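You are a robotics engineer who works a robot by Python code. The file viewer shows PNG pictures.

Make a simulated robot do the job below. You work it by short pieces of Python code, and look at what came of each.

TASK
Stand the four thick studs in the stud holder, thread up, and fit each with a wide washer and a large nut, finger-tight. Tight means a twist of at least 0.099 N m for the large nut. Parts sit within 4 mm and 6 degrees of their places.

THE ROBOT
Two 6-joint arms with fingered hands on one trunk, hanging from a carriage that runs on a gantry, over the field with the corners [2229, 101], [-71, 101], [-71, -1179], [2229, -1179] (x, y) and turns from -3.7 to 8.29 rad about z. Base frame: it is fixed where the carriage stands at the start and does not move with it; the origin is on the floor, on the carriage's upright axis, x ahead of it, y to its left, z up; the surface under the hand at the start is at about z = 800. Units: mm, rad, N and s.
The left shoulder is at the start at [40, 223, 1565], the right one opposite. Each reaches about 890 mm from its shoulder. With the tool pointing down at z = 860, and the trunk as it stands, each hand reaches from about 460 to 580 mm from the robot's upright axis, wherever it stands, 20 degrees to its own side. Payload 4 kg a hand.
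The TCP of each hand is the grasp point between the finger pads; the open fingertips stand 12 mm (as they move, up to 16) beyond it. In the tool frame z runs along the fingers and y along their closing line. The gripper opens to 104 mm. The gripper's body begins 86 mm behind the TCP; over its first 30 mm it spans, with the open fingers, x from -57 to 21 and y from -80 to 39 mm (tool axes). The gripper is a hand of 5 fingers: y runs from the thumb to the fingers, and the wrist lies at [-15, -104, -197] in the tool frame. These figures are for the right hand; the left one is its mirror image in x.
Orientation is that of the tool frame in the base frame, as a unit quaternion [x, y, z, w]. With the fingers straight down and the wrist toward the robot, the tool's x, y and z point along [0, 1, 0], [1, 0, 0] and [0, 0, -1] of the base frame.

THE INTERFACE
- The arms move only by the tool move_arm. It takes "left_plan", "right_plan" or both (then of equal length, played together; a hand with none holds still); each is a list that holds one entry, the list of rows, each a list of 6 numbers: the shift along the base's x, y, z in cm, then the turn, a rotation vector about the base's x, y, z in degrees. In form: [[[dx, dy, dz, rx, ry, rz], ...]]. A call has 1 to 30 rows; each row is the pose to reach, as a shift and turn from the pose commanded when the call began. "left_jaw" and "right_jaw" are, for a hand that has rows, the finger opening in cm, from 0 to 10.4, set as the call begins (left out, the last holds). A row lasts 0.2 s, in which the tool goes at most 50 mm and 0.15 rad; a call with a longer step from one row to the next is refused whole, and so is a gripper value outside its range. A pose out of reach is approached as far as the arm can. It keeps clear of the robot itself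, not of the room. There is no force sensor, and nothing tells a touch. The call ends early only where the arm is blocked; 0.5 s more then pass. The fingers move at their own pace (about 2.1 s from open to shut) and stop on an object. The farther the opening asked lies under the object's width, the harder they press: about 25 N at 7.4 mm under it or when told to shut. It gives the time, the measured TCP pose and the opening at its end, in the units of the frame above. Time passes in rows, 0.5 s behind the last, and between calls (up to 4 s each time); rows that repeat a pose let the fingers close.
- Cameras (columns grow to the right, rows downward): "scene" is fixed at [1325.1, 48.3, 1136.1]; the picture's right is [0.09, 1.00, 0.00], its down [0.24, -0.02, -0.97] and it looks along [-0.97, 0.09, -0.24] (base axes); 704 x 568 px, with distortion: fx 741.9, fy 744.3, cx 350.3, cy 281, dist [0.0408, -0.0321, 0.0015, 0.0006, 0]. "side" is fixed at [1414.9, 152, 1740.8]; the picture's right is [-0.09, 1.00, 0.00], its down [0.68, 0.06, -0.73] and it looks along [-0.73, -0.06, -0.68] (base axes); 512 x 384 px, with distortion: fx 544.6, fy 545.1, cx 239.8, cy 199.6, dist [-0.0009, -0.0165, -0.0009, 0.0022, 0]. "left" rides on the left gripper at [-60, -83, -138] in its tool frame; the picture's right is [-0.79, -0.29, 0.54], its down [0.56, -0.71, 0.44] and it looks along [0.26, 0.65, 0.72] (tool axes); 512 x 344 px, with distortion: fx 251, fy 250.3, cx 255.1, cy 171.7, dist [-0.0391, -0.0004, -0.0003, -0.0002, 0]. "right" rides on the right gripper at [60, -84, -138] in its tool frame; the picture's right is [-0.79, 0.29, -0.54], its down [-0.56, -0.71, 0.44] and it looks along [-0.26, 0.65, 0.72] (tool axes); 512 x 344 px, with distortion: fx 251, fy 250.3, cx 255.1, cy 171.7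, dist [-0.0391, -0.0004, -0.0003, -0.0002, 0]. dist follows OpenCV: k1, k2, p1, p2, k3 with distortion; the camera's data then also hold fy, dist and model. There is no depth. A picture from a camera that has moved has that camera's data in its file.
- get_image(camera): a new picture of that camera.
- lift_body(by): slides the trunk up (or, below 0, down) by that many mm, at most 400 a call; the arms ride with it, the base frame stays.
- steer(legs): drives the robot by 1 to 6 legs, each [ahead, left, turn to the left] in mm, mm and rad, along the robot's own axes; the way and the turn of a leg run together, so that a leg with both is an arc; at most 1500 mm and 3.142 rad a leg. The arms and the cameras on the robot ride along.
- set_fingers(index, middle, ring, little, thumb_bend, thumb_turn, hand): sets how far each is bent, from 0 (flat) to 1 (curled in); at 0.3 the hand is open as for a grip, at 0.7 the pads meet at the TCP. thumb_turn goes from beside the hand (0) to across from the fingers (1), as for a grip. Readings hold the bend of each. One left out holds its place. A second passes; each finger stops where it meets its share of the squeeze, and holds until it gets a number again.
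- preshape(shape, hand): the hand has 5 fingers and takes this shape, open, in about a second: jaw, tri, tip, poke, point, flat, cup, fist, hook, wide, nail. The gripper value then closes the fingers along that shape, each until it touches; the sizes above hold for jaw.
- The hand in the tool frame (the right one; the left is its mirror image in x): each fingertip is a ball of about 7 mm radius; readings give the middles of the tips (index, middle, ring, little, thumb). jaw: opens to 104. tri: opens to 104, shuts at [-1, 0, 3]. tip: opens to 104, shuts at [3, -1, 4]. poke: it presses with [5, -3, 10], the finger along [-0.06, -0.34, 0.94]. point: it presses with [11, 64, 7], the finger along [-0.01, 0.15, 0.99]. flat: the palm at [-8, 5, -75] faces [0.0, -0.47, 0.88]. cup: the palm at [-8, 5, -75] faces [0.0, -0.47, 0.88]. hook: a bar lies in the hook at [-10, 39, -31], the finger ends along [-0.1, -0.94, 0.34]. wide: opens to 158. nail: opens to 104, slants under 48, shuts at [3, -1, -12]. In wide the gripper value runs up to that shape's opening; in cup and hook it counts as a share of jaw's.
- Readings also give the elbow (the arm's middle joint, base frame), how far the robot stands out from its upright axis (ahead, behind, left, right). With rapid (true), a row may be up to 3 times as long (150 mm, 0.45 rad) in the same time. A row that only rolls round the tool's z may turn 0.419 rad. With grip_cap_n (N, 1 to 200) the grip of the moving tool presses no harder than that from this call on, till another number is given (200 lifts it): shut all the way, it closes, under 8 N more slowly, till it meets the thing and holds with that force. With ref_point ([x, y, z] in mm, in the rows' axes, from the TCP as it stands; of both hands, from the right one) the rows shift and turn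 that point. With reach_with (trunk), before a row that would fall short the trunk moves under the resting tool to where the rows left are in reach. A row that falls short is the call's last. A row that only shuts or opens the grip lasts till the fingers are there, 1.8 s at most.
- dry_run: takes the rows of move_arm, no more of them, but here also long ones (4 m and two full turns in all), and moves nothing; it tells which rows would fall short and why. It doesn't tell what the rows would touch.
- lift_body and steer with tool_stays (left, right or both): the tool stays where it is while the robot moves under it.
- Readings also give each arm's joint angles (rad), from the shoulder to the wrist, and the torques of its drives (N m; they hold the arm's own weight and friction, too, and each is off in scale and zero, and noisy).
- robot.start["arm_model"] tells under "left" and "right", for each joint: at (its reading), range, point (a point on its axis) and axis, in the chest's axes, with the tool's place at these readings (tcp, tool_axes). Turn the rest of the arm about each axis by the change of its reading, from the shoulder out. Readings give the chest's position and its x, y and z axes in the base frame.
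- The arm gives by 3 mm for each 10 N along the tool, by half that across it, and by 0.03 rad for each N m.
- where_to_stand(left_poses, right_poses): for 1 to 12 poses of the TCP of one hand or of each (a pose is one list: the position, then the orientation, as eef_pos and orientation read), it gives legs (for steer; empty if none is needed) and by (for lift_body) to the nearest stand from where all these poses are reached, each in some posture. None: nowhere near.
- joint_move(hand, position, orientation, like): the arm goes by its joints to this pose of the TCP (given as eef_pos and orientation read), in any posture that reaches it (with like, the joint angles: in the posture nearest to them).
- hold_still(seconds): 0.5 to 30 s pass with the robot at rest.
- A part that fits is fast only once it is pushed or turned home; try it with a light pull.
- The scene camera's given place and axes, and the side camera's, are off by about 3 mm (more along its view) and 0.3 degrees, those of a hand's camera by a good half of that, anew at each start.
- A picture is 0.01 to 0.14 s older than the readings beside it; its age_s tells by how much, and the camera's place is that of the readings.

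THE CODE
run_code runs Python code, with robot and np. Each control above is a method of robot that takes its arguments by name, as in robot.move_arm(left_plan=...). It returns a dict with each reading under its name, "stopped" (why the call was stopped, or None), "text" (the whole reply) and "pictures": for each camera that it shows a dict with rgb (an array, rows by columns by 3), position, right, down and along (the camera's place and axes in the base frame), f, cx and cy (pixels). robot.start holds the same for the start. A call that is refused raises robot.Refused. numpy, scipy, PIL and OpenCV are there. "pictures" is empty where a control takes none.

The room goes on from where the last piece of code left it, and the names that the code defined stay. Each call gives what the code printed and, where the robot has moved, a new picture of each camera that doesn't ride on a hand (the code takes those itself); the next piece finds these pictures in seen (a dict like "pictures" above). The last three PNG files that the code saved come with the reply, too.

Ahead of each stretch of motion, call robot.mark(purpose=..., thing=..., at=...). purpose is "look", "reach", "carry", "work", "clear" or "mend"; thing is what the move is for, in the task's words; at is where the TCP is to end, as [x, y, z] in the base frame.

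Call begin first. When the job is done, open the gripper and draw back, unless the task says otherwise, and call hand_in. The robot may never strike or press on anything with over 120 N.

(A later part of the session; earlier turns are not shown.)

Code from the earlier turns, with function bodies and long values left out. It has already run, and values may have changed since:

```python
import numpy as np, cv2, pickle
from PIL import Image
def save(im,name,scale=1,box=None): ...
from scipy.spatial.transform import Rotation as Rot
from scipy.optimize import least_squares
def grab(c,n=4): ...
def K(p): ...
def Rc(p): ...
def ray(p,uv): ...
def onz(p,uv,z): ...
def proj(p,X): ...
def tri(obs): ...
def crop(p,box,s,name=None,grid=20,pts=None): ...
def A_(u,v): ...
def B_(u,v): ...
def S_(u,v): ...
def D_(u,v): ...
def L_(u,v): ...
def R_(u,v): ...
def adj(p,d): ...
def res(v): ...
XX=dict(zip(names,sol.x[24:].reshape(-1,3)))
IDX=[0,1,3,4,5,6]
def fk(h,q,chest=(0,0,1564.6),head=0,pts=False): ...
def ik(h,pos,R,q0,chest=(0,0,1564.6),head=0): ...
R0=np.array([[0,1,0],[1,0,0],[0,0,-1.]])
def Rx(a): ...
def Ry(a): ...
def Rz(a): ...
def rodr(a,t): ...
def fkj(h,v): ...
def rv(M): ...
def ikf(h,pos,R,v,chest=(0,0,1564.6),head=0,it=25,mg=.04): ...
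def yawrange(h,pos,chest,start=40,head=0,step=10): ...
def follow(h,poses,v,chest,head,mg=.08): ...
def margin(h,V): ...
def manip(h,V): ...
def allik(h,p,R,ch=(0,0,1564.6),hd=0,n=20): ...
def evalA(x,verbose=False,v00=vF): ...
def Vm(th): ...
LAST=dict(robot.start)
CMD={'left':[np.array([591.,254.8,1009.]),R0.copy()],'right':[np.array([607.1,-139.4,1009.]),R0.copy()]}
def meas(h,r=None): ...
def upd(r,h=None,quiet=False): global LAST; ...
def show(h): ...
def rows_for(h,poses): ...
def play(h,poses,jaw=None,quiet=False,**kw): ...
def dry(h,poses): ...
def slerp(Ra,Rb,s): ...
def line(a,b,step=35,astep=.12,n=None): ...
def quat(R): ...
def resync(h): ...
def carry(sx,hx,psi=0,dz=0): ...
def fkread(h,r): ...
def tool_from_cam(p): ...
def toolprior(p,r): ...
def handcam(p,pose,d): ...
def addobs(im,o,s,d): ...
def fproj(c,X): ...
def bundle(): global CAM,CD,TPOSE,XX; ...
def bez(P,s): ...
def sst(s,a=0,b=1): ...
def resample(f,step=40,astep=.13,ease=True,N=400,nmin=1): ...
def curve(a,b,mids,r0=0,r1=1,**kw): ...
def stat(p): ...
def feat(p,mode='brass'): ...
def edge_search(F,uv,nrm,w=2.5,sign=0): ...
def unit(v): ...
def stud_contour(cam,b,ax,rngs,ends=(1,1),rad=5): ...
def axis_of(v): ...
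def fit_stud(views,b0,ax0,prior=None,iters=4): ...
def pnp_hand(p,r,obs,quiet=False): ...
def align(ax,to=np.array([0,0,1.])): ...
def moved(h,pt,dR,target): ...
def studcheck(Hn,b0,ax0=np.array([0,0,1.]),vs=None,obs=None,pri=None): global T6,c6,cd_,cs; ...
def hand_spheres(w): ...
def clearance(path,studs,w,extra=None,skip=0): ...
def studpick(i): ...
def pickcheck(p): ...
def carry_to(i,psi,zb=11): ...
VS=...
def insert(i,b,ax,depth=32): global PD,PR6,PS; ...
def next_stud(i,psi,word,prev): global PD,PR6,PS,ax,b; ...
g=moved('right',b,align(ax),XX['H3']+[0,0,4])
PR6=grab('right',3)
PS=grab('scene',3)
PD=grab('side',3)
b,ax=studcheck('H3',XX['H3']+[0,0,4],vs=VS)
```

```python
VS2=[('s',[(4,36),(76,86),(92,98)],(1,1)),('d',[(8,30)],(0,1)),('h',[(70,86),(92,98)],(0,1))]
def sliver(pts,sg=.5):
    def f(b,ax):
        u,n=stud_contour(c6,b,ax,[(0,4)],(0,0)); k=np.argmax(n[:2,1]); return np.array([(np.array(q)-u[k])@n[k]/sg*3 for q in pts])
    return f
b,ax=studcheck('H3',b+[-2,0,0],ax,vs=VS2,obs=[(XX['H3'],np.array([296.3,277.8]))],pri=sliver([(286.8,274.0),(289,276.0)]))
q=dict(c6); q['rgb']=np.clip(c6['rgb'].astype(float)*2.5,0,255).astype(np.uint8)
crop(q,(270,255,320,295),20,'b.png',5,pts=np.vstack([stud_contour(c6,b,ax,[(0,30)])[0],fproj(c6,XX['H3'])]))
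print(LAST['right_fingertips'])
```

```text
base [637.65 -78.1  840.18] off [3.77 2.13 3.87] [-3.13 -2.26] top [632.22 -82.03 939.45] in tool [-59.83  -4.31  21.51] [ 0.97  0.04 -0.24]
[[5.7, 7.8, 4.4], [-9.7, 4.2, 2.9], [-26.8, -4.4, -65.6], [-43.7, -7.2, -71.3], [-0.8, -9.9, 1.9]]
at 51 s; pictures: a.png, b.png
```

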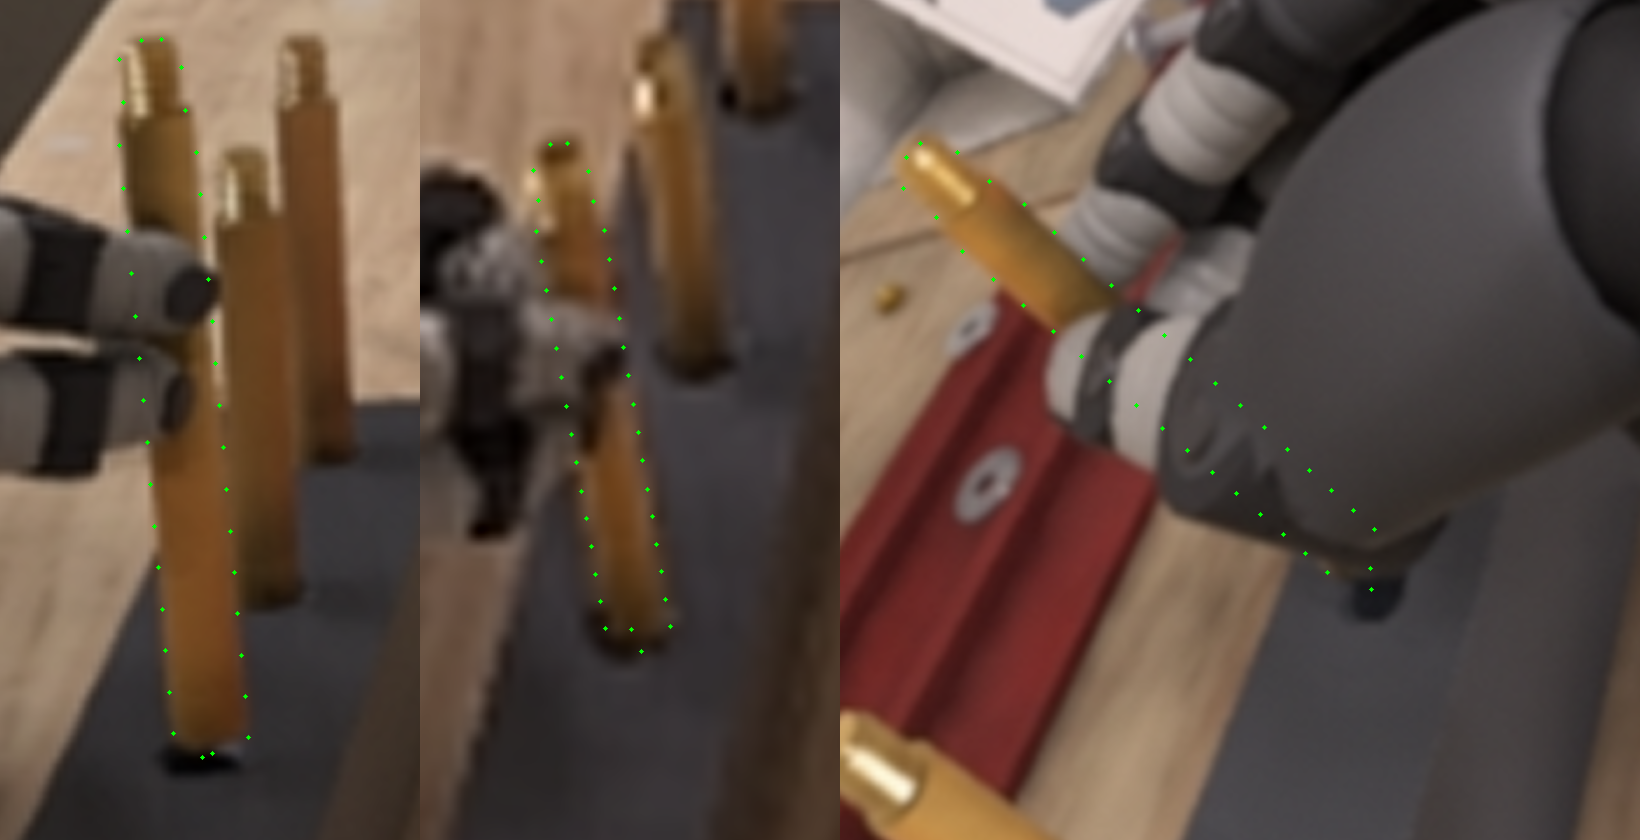

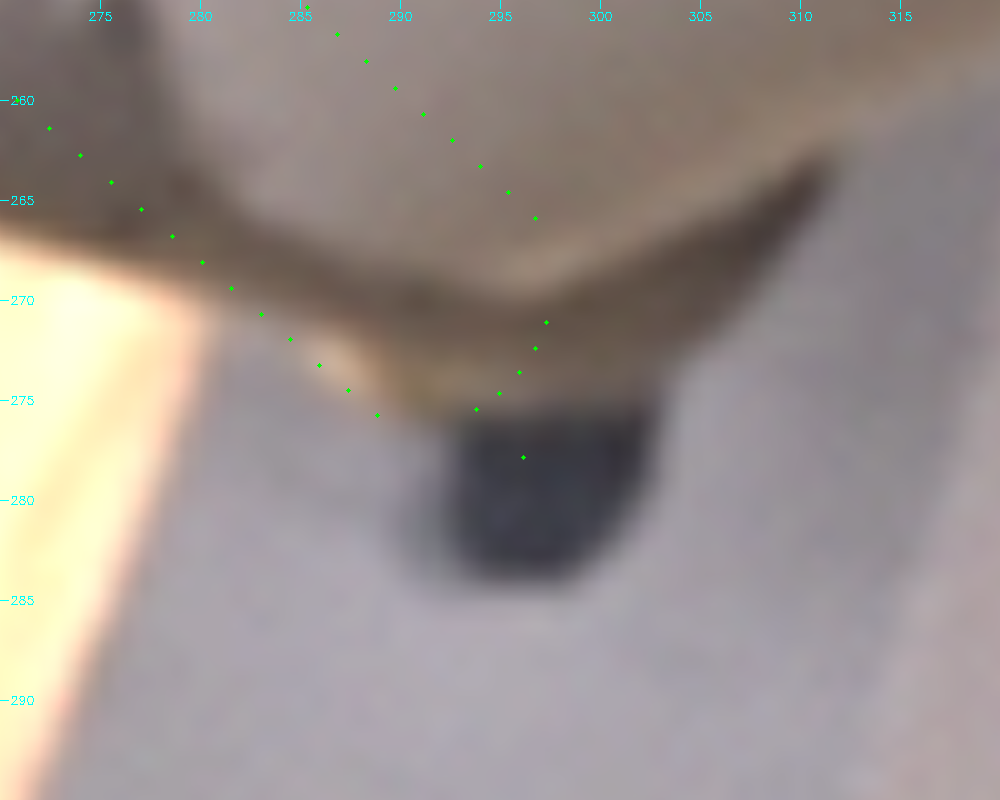

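```python
H=XX['H3']; dR=align(ax)
P=[moved('right',b,dR,H+[-.2,-.7,z]) for z in (2.5,0,-3,-7)]
tq0=np.array(LAST['right_joint torques'])
play('right',P); print(np.array(LAST['right_joint torques'])-tq0,LAST['right_fingertips'])
PR6=grab('right',3); PS=grab('scene',3); PD=grab('side',3)
b,ax=studcheck('H3',H+[0,0,-7],vs=[('s',[(12,36),(76,86),(92,98)],(0,1)),('d',[(80,86)],(0,1)),('h',[(70,86),(92,98)],(0,1))],pri=lambda b,ax:(b+ax*7-H)[:2]/1.)
```

```text
t 52.1 right pos [635.6 -87.9 893. ] err [ 0.49 -0.67  1.32] roterr [ 0.08 -0.64  0.02] w 0.0 q [-0.588, 0.105, 0.0, 1.438, 0.983, 0.738, 0.766] chest [242.6, -344.8, 1482.1]
[ 0.71 -0.79  0.13 -0.45 -0.12  0.06  0.04] [[6.1, 3.5, 4.2], [-10.4, 1.5, 3.0], [-26.0, -7.7, -56.4], [-41.9, -9.1, -62.3], [0.2, -3.8, 1.8]]
base [633.71 -81.62 826.72] off [-0.18 -1.38 -9.59] [0.14 1.72] top [633.95 -78.63 926.17] in tool [-62.28  -4.56  21.08] [ 0.98  0.06 -0.21]
at 52 s; pictures: scene, side, a.png
```

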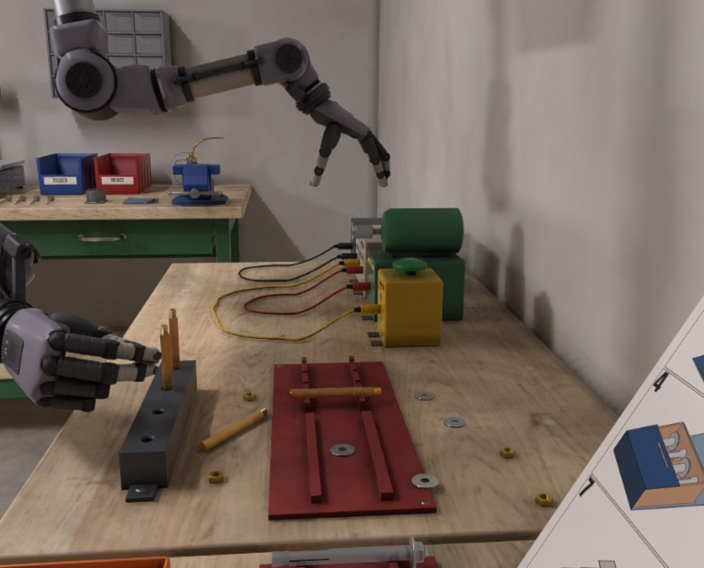

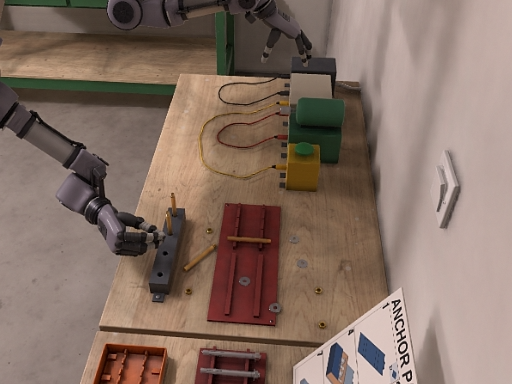

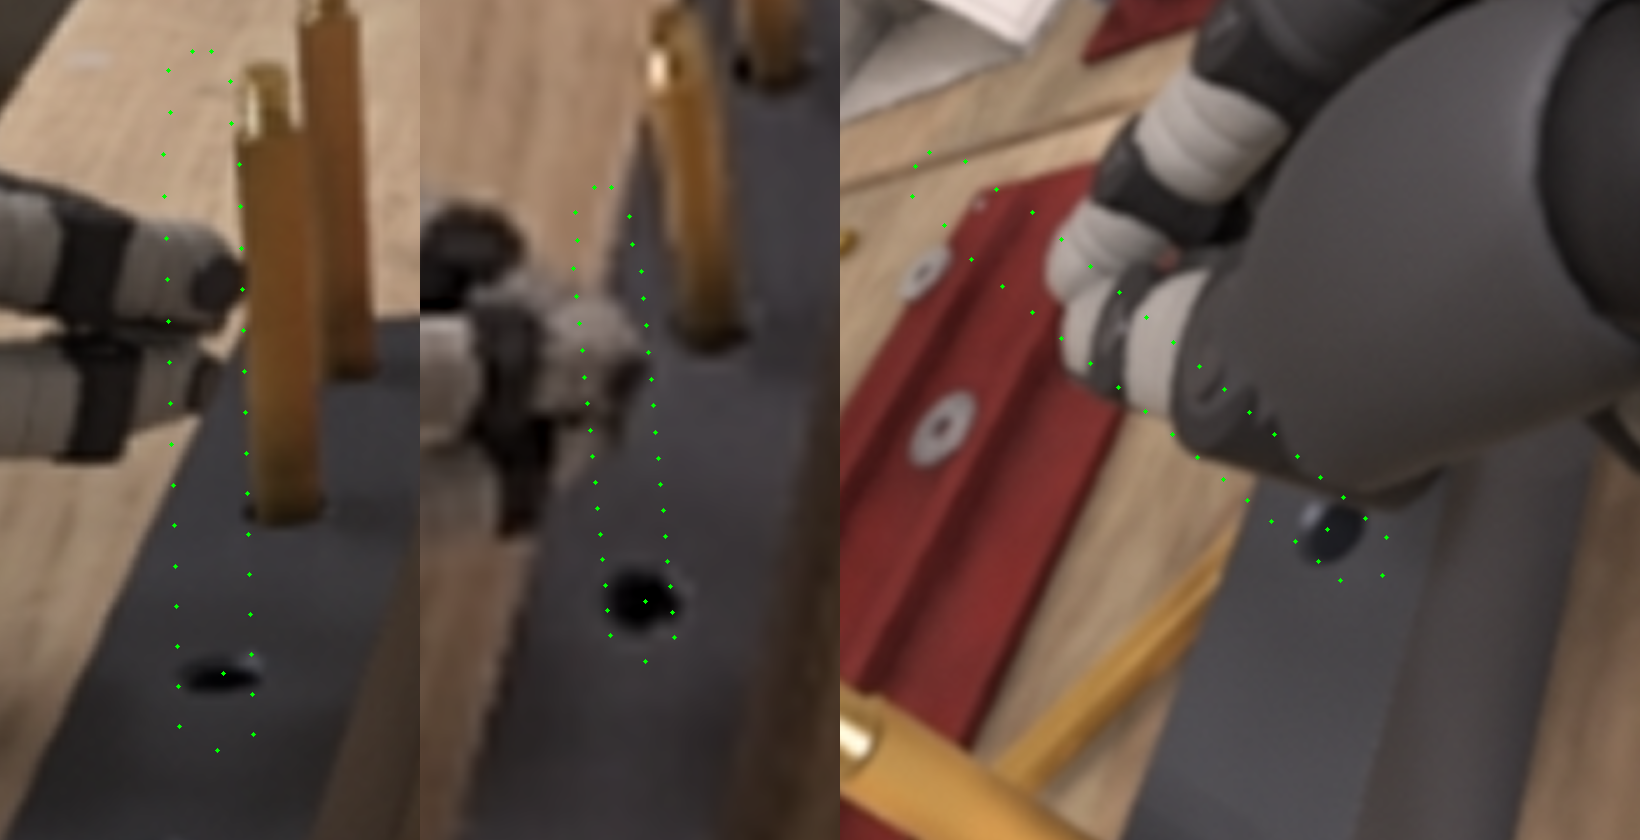

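```python
aa=3; Rp=Rx(-aa)@R0
pg,Rg=studpick(4); pg=pg+[.2,0,-1.6]; a=CMD['right']
back=curve(a,(pg+[0,0,16],Rg),[a[0]+[0,-5,50],a[0]+[0,0,110],pg+[0,-30,130],pg+[0,0,85]],.1,.86)+[(pg+[0,0,6],Rg),(pg,Rg)]
cl=clearance(back,[XX['H1'],XX['H2']],22); txt=dry('right',back).split('\n')[0]; print(cl,txt)
assert min(cl)>12 and txt.startswith('every')
robot.mark(purpose='reach',thing='fourth thick stud',at=pg.tolist())
play('right',back,jaw=20)
PR7=grab('right',3); PS=grab('scene',3); PD=grab('side',3); print(LAST['right_fingertips'])
pickcheck(PR7)
crop(PS,(170,340,400,500),5,'b.png',20)
```

```text
[24, 30, 36, 42, 49, 48, 49, 53, 60, 70, 82, 96, 110, 123, 127, 128, 128, 128] every row is in reach
t 56.2 right pos [565.6 110.5 822.5] err [ 0.44 -0.5  -0.5 ] roterr [ 0.08 -0.15  0.33] w 18.6 q [0.293, 0.08, 0.0, 1.026, 2.555, 1.381, -1.491] chest [242.5, -344.9, 1482.1]
[[6.5, 16.5, 4.0], [-9.8, 17.1, 3.7], [-26.0, -6.9, -54.8], [-41.0, -9.1, -62.2], [-0.1, -17.6, 3.6]]
tool est [565.21 111.06 822.12] cmd [565.16 111.   823.  ]
at 56 s; pictures: scene, side, a.png, b.png
```

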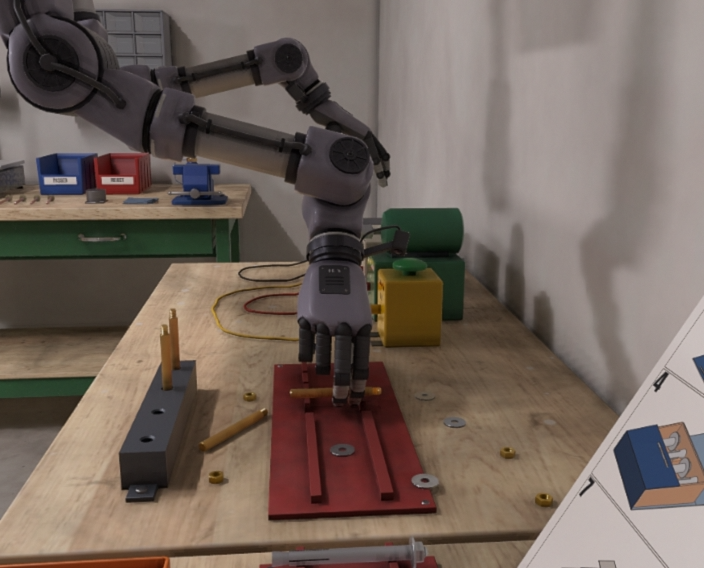

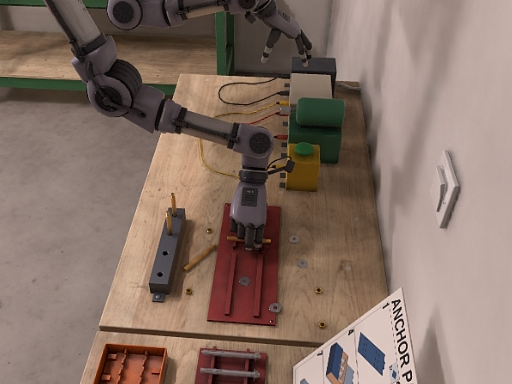

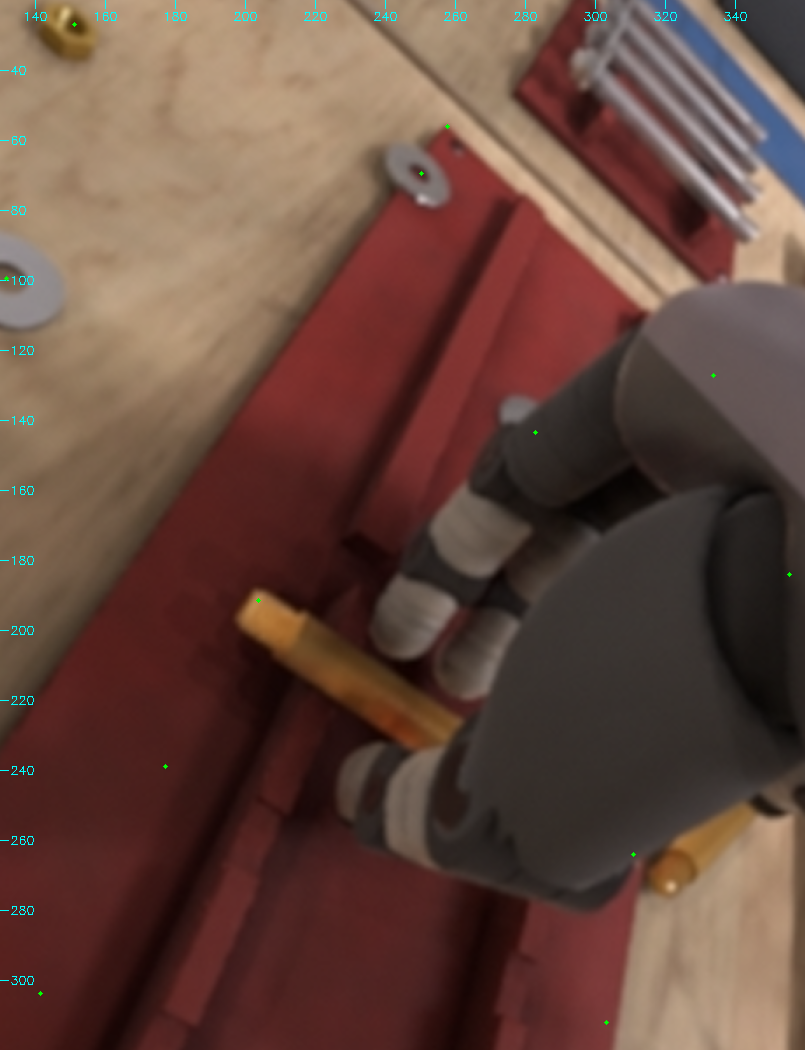

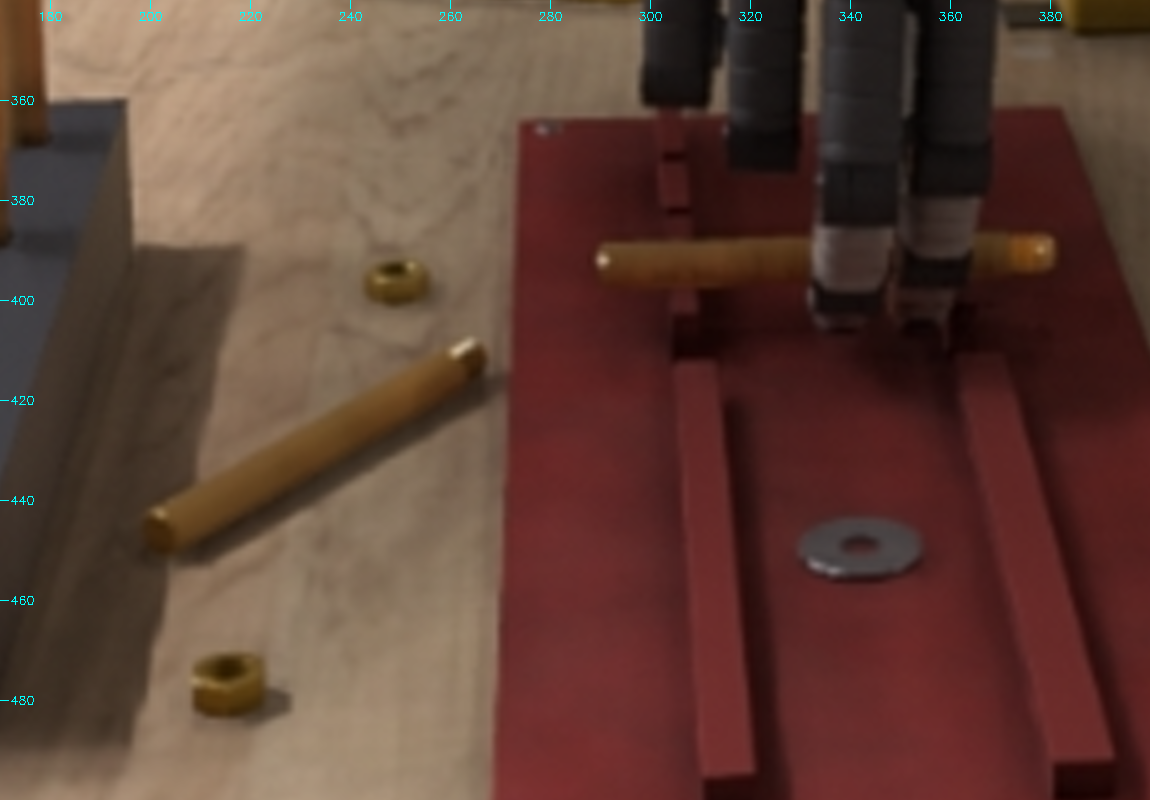

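```python
play('right',[CMD['right']]*3,jaw=0,grip_cap_n=15); print(LAST['right_fingertips'])
BT=np.array([-61.3,-2.5,5.]); AT=unit(np.array([.99,.05,-.06]))
path,cl=carry_to(3,5,9); txt=dry('right',path).split('\n')[0]; print(cl,txt)
assert 3<LAST['right_gripper_width']<11 and min(cl)>12 and txt.startswith('every')
robot.mark(purpose='carry',thing='fourth thick stud',at=(path[-1][0]-[0,0,40]).tolist())
play('right',path); print(LAST['right_fingertips'])
PR6=grab('right',3); PS=grab('scene',3); PD=grab('side',3)
b,ax=studcheck('H3',XX['H3']+[0,0,9],vs=VS)
```

```text
t 57.7 right pos [565.8 110.6 822.5] err [ 0.64 -0.4  -0.5 ] roterr [ 0.08 -0.15  0.33] w 4.1 q [0.293, 0.08, 0.0, 1.026, 2.555, 1.381, -1.491] chest [242.6, -344.9, 1482.1]
[[6.0, 7.3, 4.2], [-10.5, 8.0, 2.8], [-25.1, -6.7, -61.1], [-42.3, -8.8, -65.8], [0.4, -10.7, 2.9]]
[120, 115, 106, 96, 88, 75, 63, 51, 42, 34, 30, 30, 29, 22, 21, 25, 24] every row is in reach
t 61.6 right pos [633.9 -82.5 907.2] err [ 0.5  -0.94  0.35] roterr [-0.03 -0.23  0.07] w 1.4 q [-0.517, 0.075, 0.0, 1.283, 0.78, 0.913, 1.037] chest [242.6, -344.8, 1482.1]
[[6.4, 4.7, 3.5], [-9.2, 3.3, 0.7], [-26.6, -3.7, -65.7], [-43.2, -6.6, -71.2], [-0.4, -2.5, 1.9]]
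base [636.29 -79.36 843.76] off [2.41 0.88 7.45] [0.08 0.02] top [636.42 -79.32 943.26] in tool [-63.01  -0.98   6.42] [ 1.    0.06 -0.06]
at 62 s; pictures: scene, side, a.png
```

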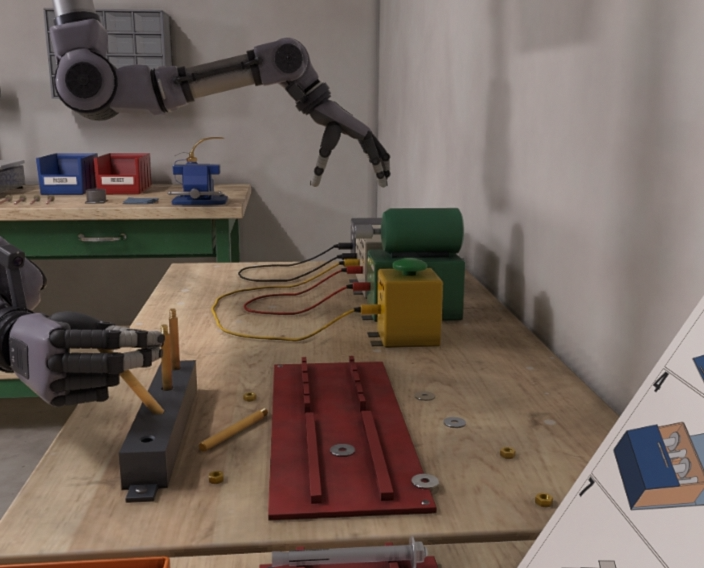

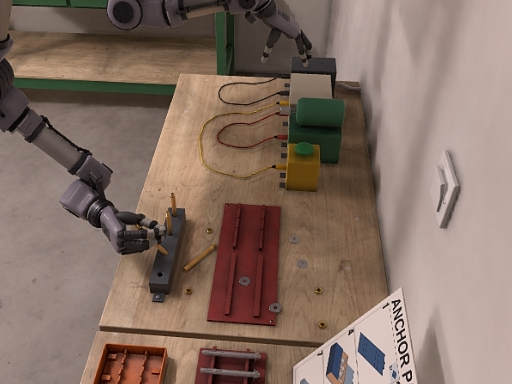

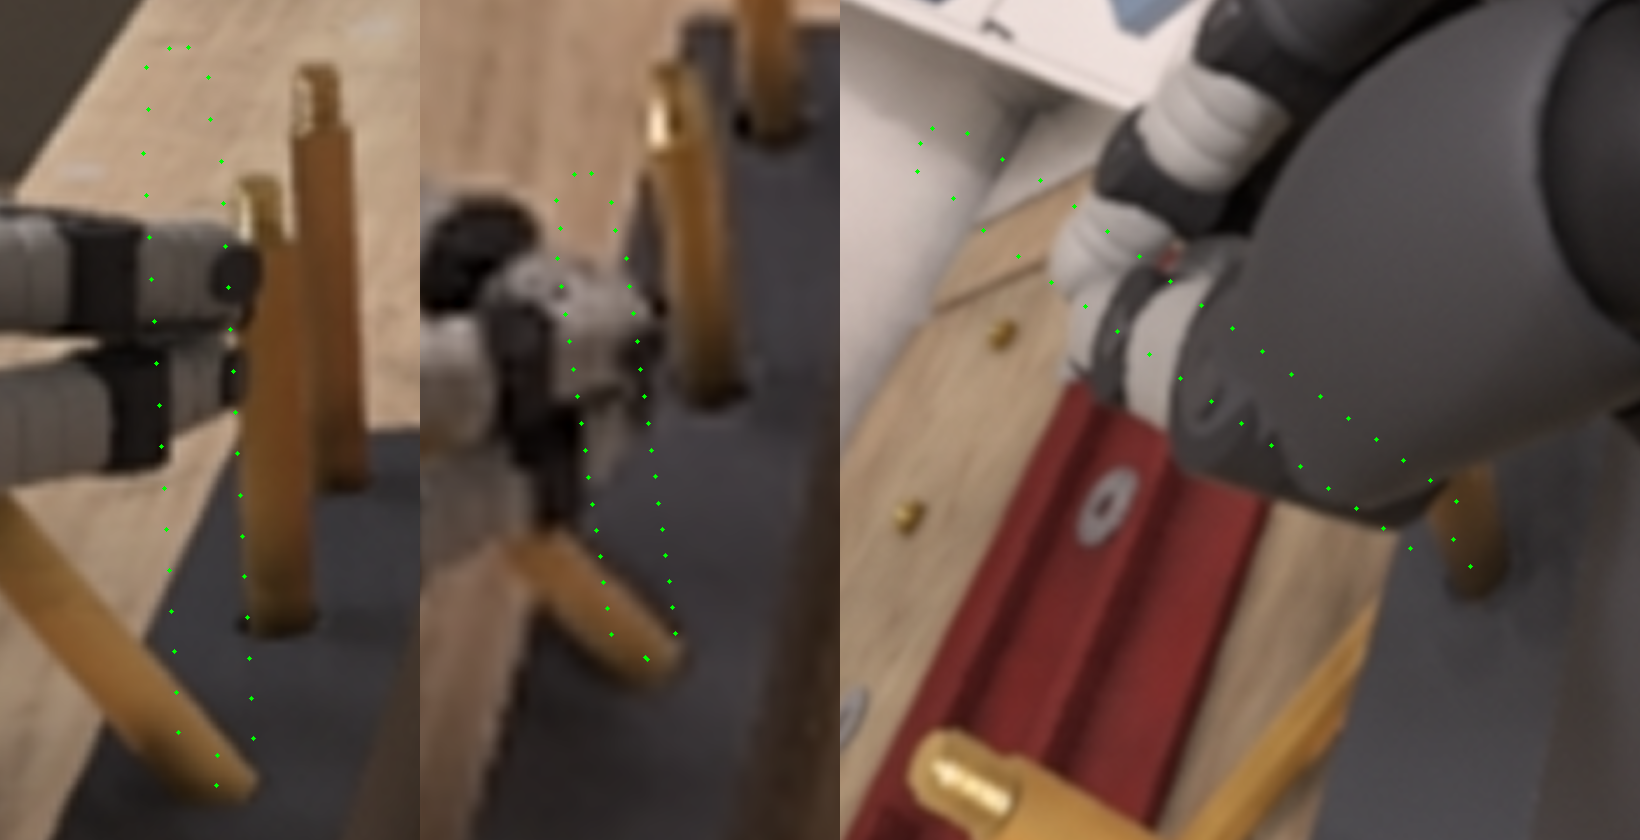

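```python
PR6=grab('right',8); PS=grab('scene',8); PD=grab('side',8); PL=grab('left',6)
def bright(p,g=1.8):
    q=dict(p); q['rgb']=(255*np.clip(p['rgb']/255.*g,0,1)**.8).astype(np.uint8); return q
crop(bright(PS,1.3),(30,290,200,430),8,'a.png',10)
crop(bright(PD,1.2),(95,195,185,270),14,'b.png',10)
crop(PL,(0,0,512,344),2.4,'c.png',40)
```

```text
at 62 s; pictures: a.png, b.png, c.png
```

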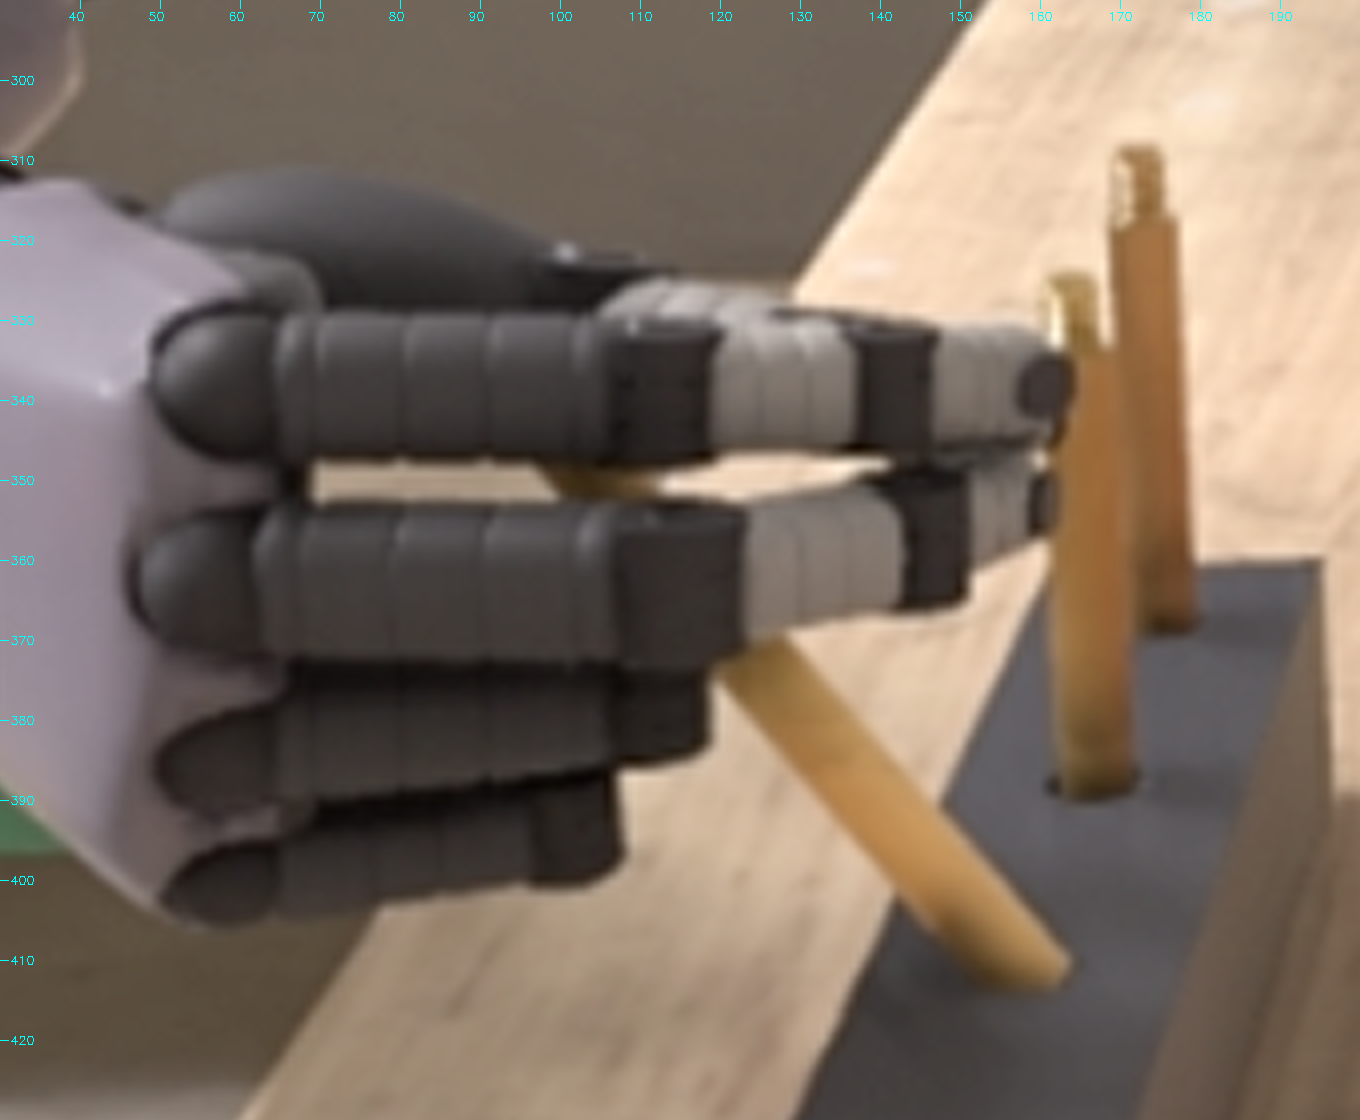

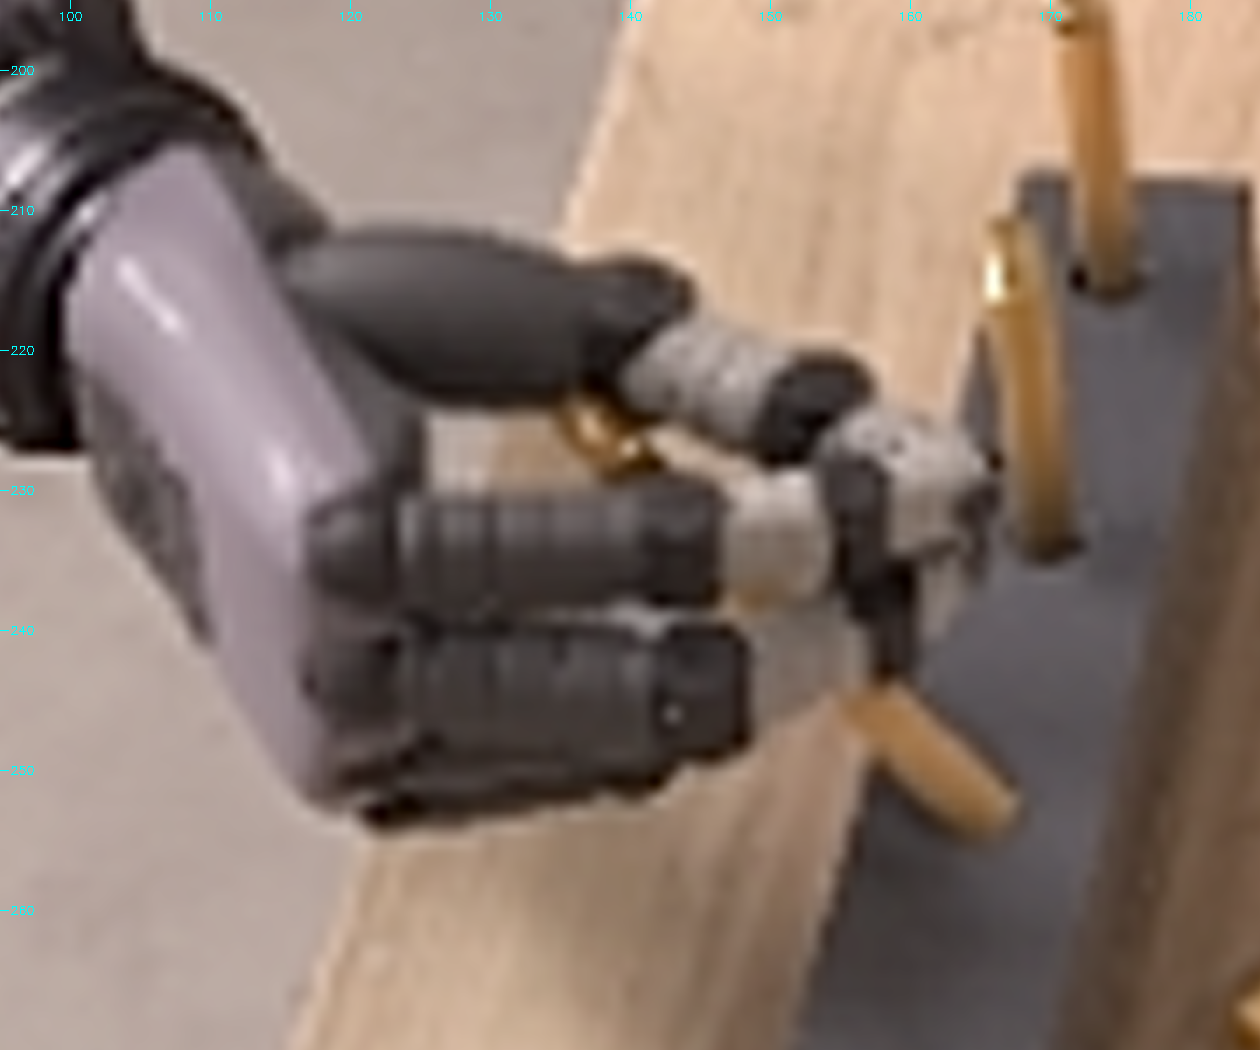

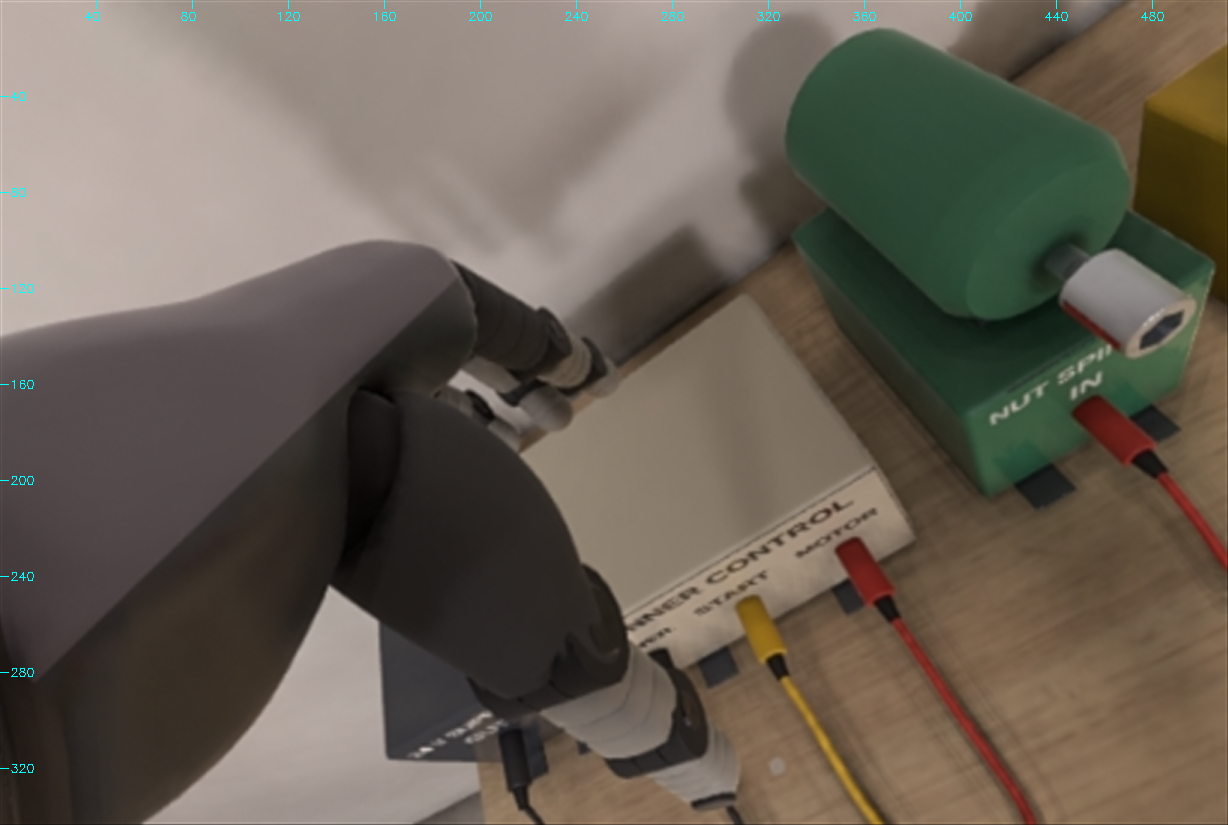

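```python
cs,cd_=stat(PS),stat(PD); T6,c6=pnp_hand(PR6,LAST,[],True)
def onz_(c,u,z): return onz(c,u,z)
def f(v):
    b=v[:3];ax=axis_of(v[3:]); r=[]
    def linedist(c,q):
        u=fproj(c,[b,b+ax*100]); d=unit(u[1]-u[0]); return np.cross(d,np.array(q)-u[0])
    for q in [(155,405.8),(140,388.8),(124.3,371.8),(105,350)]: r.append(linedist(cs,q)/.5)
    r+=list((fproj(cd_,b+ax*99.5)[0]-[136.3,224.8])/.6)
    r.append(linedist(cd_,(158.5,246.3))/.5); r.append(linedist(cd_,(164,252))/.5)
    r+=list((b-XX['H3'])/[1,2,2])
    return r
s=least_squares(f,np.r_[XX['H3'],0,-.8]); b=s.x[:3];ax=axis_of(s.x[3:]); print(s.fun,b,b-XX['H3'],ax)
print('tool',T6[0],T6[1])
for t in (0,40,50,60,70,80,90,100): print(t,b+ax*t,T6[1].T@(b+ax*t-T6[0]))
tips=np.array(LAST['right_fingertips']); print(T6[0]+tips@T6[1].T, LAST['right_bend'])
pts=np.vstack([b+ax*t for t in range(0,101,10)])
im1=crop(bright(PS,1.3),(30,290,200,430),5,None,10,pts=np.vstack([fproj(cs,pts),fproj(cs,T6[0]+tips@T6[1].T)]))
im2=crop(bright(PD,1.2),(95,195,185,265),10,None,10,pts=np.vstack([fproj(cd_,pts),fproj(cd_,T6[0]+tips@T6[1].T)]))
Image.fromarray(np.hstack([im1,im2])).save('a.png')
crop(bright(PR6,2),(200,120,420,320),5,'b.png',20,pts=np.vstack([fproj(c6,pts),fproj(c6,T6[0]+tips@T6[1].T)]))
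```

```text
[ 0.43  0.52 -0.44 -0.43 -1.47  0.1  -0.05 -0.94  0.23  1.38 -0.77] [634.11 -77.47 834.77] [ 0.23  2.76 -1.54] [-0.06 -0.61  0.79]
tool [634.08 -82.11 907.01] [[-0.06  0.99 -0.08]
 [ 0.06  0.09  0.99]
 [ 1.    0.05 -0.06]]
0 [634.11 -77.47 834.77] [-71.73  -3.47   9.03]
40 [ 631.62 -101.89  866.35] [-41.48  -6.38 -16.98]
50 [ 630.99 -108.    874.25] [-33.92  -7.11 -23.48]
60 [ 630.37 -114.1   882.15] [-26.36  -7.84 -29.98]
70 [ 629.75 -120.21  890.04] [-18.79  -8.57 -36.48]
80 [ 629.12 -126.31  897.94] [-11.23  -9.29 -42.98]
90 [ 628.5  -132.42  905.83] [ -3.67 -10.02 -49.49]
100 [ 627.88 -138.52  913.73] [  3.9  -10.75 -55.99]
[[ 638.09  -77.86  913.42]
 [ 637.85  -81.65  897.97]
 [ 637.51 -149.28  884.31]
 [ 636.07 -155.93  867.94]
 [ 631.46  -80.47  906.36]] [0.71, 0.72, 1.0, 1.0, 0.69, 1.0]
at 62 s; pictures: a.png, b.png
```

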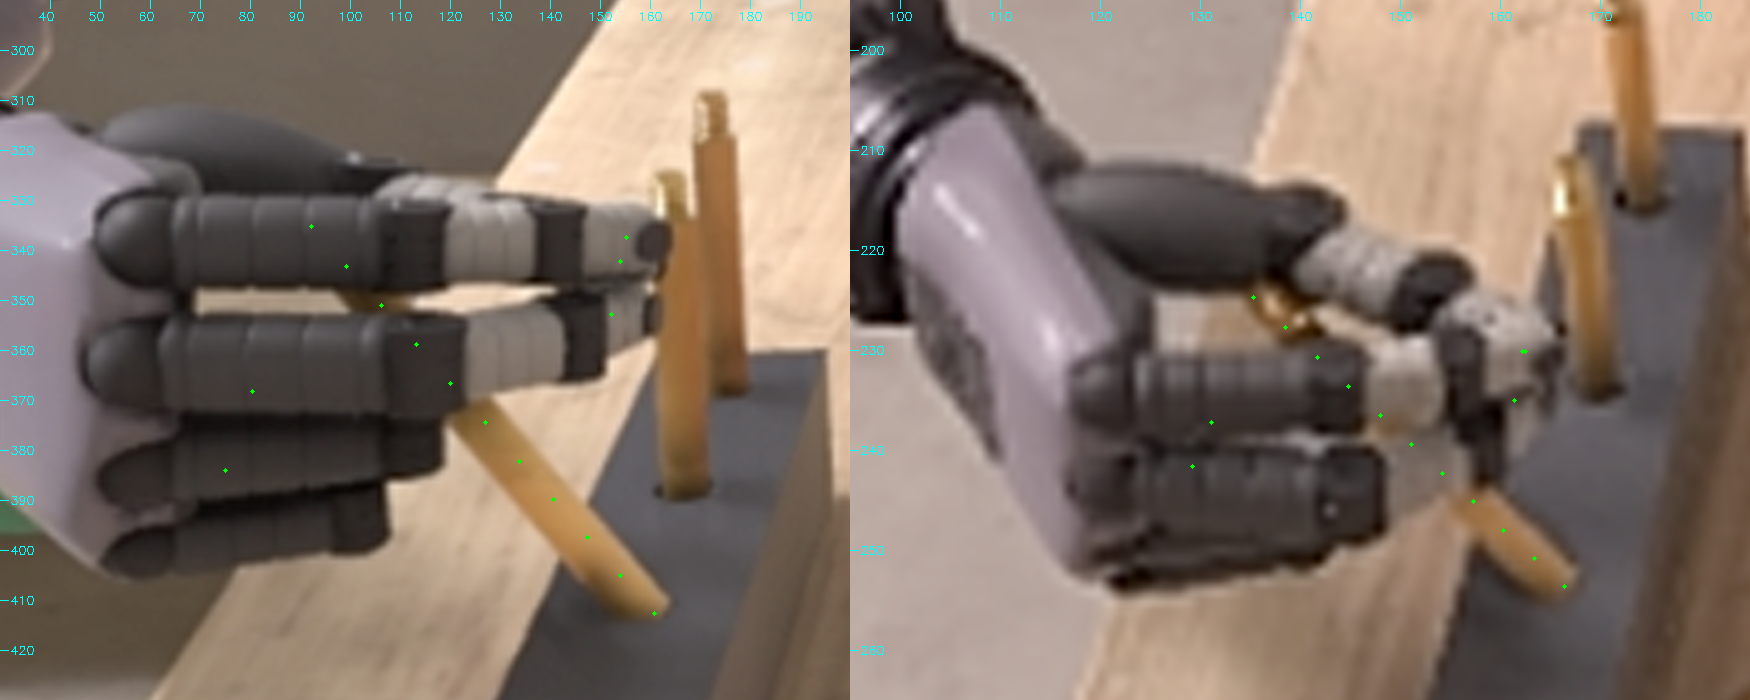

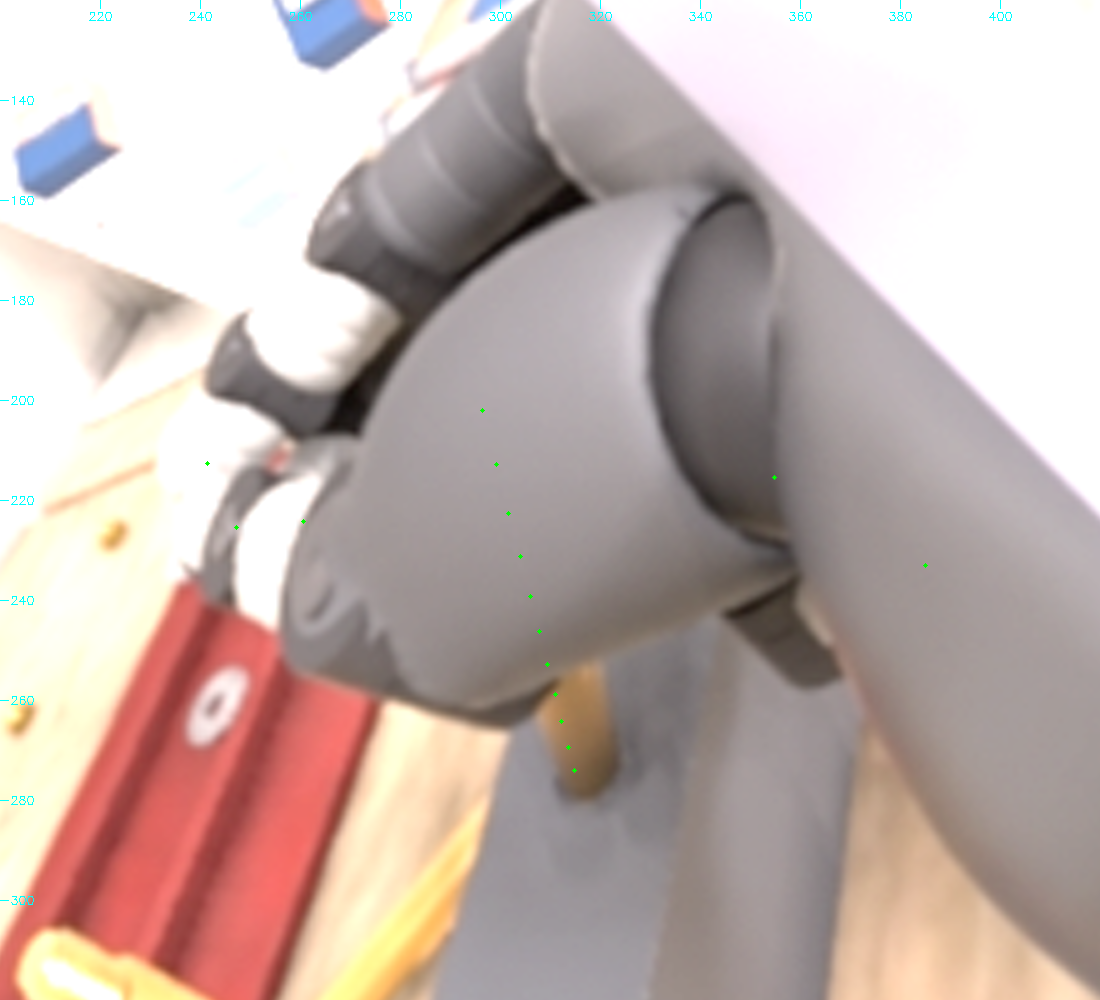

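```python
piv=XX['H3']+[0,0,-1.5]; axs=unit(np.cross(ax,[0,0,1.])); tilt0=np.degrees(np.arccos(ax[2])); print(tilt0,axs)
base0=[CMD['right'][0].copy(),CMD['right'][1].copy()]
def swing(tilt,yaw=12):
    s=(tilt0-tilt)/tilt0
    dR=Rz(yaw*min(1,s*1.5))@Rot.from_rotvec(axs*np.radians(tilt0-tilt)).as_matrix()
    return (piv+dR@(base0[0]-piv),dR@base0[1])
for yaw in (0,8,14):
    P=[swing(t,yaw) for t in np.arange(35,-1,-3)]
    print(yaw,clearance(P,[XX['H1'],XX['H2']],2),dry('right',P).split('\n')[0])
    print(follow('right',P,np.array(LAST['right_joint angles'])[IDX],np.array(LAST['chest position']),1.5655,0.0)[::3])
```

```text
37.854440550722416 [-0.99  0.1   0.  ]
0 [26, 23, 21, 19, 17, 15, 14, 14, 14, 14, 15, 15] every row is in reach
[[-0.55  0.08  1.36  0.85  0.84  0.95]
 [-0.61  0.14  1.58  1.19  0.65  0.58]
 [-0.64  0.24  1.73  1.68  0.59  0.12]
 [-0.63  0.34  1.8   2.13  0.64 -0.28]]
8 [26, 25, 23, 21, 20, 18, 17, 16, 15, 14, 14, 15] every row is in reach
[[-0.55  0.09  1.36  0.83  0.83  0.97]
 [-0.62  0.16  1.56  1.1   0.62  0.67]
 [-0.66  0.27  1.72  1.59  0.5   0.21]
 [-0.65  0.4   1.79  2.11  0.51 -0.26]]
14 [26, 26, 24, 23, 22, 20, 19, 18, 16, 15, 14, 14] every row is in reach
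[[-0.55  0.09  1.35  0.82  0.83  0.98]
 [-0.62  0.17  1.55  1.02  0.6   0.74]
 [-0.66  0.29  1.7   1.47  0.43  0.31]
 [-0.67  0.43  1.78  2.08  0.42 -0.23]]
at 62 s; pictures: scene, side
```

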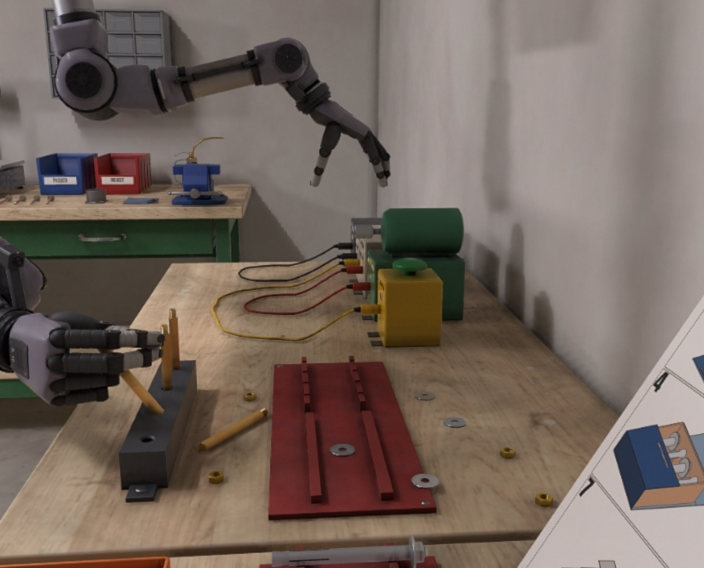

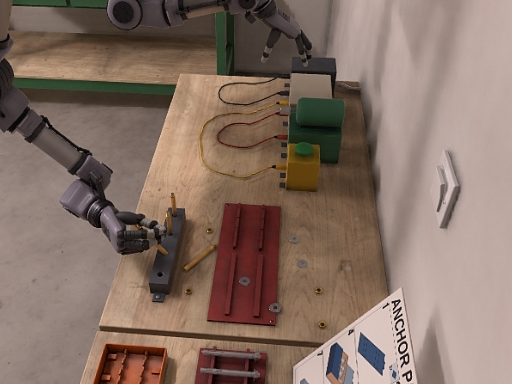

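```python
robot.mark(purpose='mend',thing='thick stud leaning in the third hole',at=swing(3,0)[0].tolist())
play('right',[swing(t,0) for t in (37,35.5,33.5,31,28.5,26,23.5,21,19,17,15.7,15)])
def look3(box=(60,290,230,430),box2=(110,195,200,265)):
    global PR6,PS,PD
    PR6=grab('right',3); PS=grab('scene',3); PD=grab('side',3)
    im1=crop(bright(PS,1.3),box,5,None,10); im2=crop(bright(PD,1.2),box2,10,None,10)
    Image.fromarray(np.hstack([im1,im2])).save('a.png')
    crop(bright(PR6,1.5),(200,160,400,320),4,'b.png',20)
look3()
```

```text
t 64.5 right pos [635.9 -53.8 903. ] err [-0.35 -0.18  1.27] roterr [-0.06 -0.34 -0.14] w 0.2 q [-0.639, 0.262, 0.0, 1.751, 1.789, 0.595, 0.019] chest [242.5, -344.9, 1482.1]
at 64 s; pictures: scene, side, a.png, b.png
```

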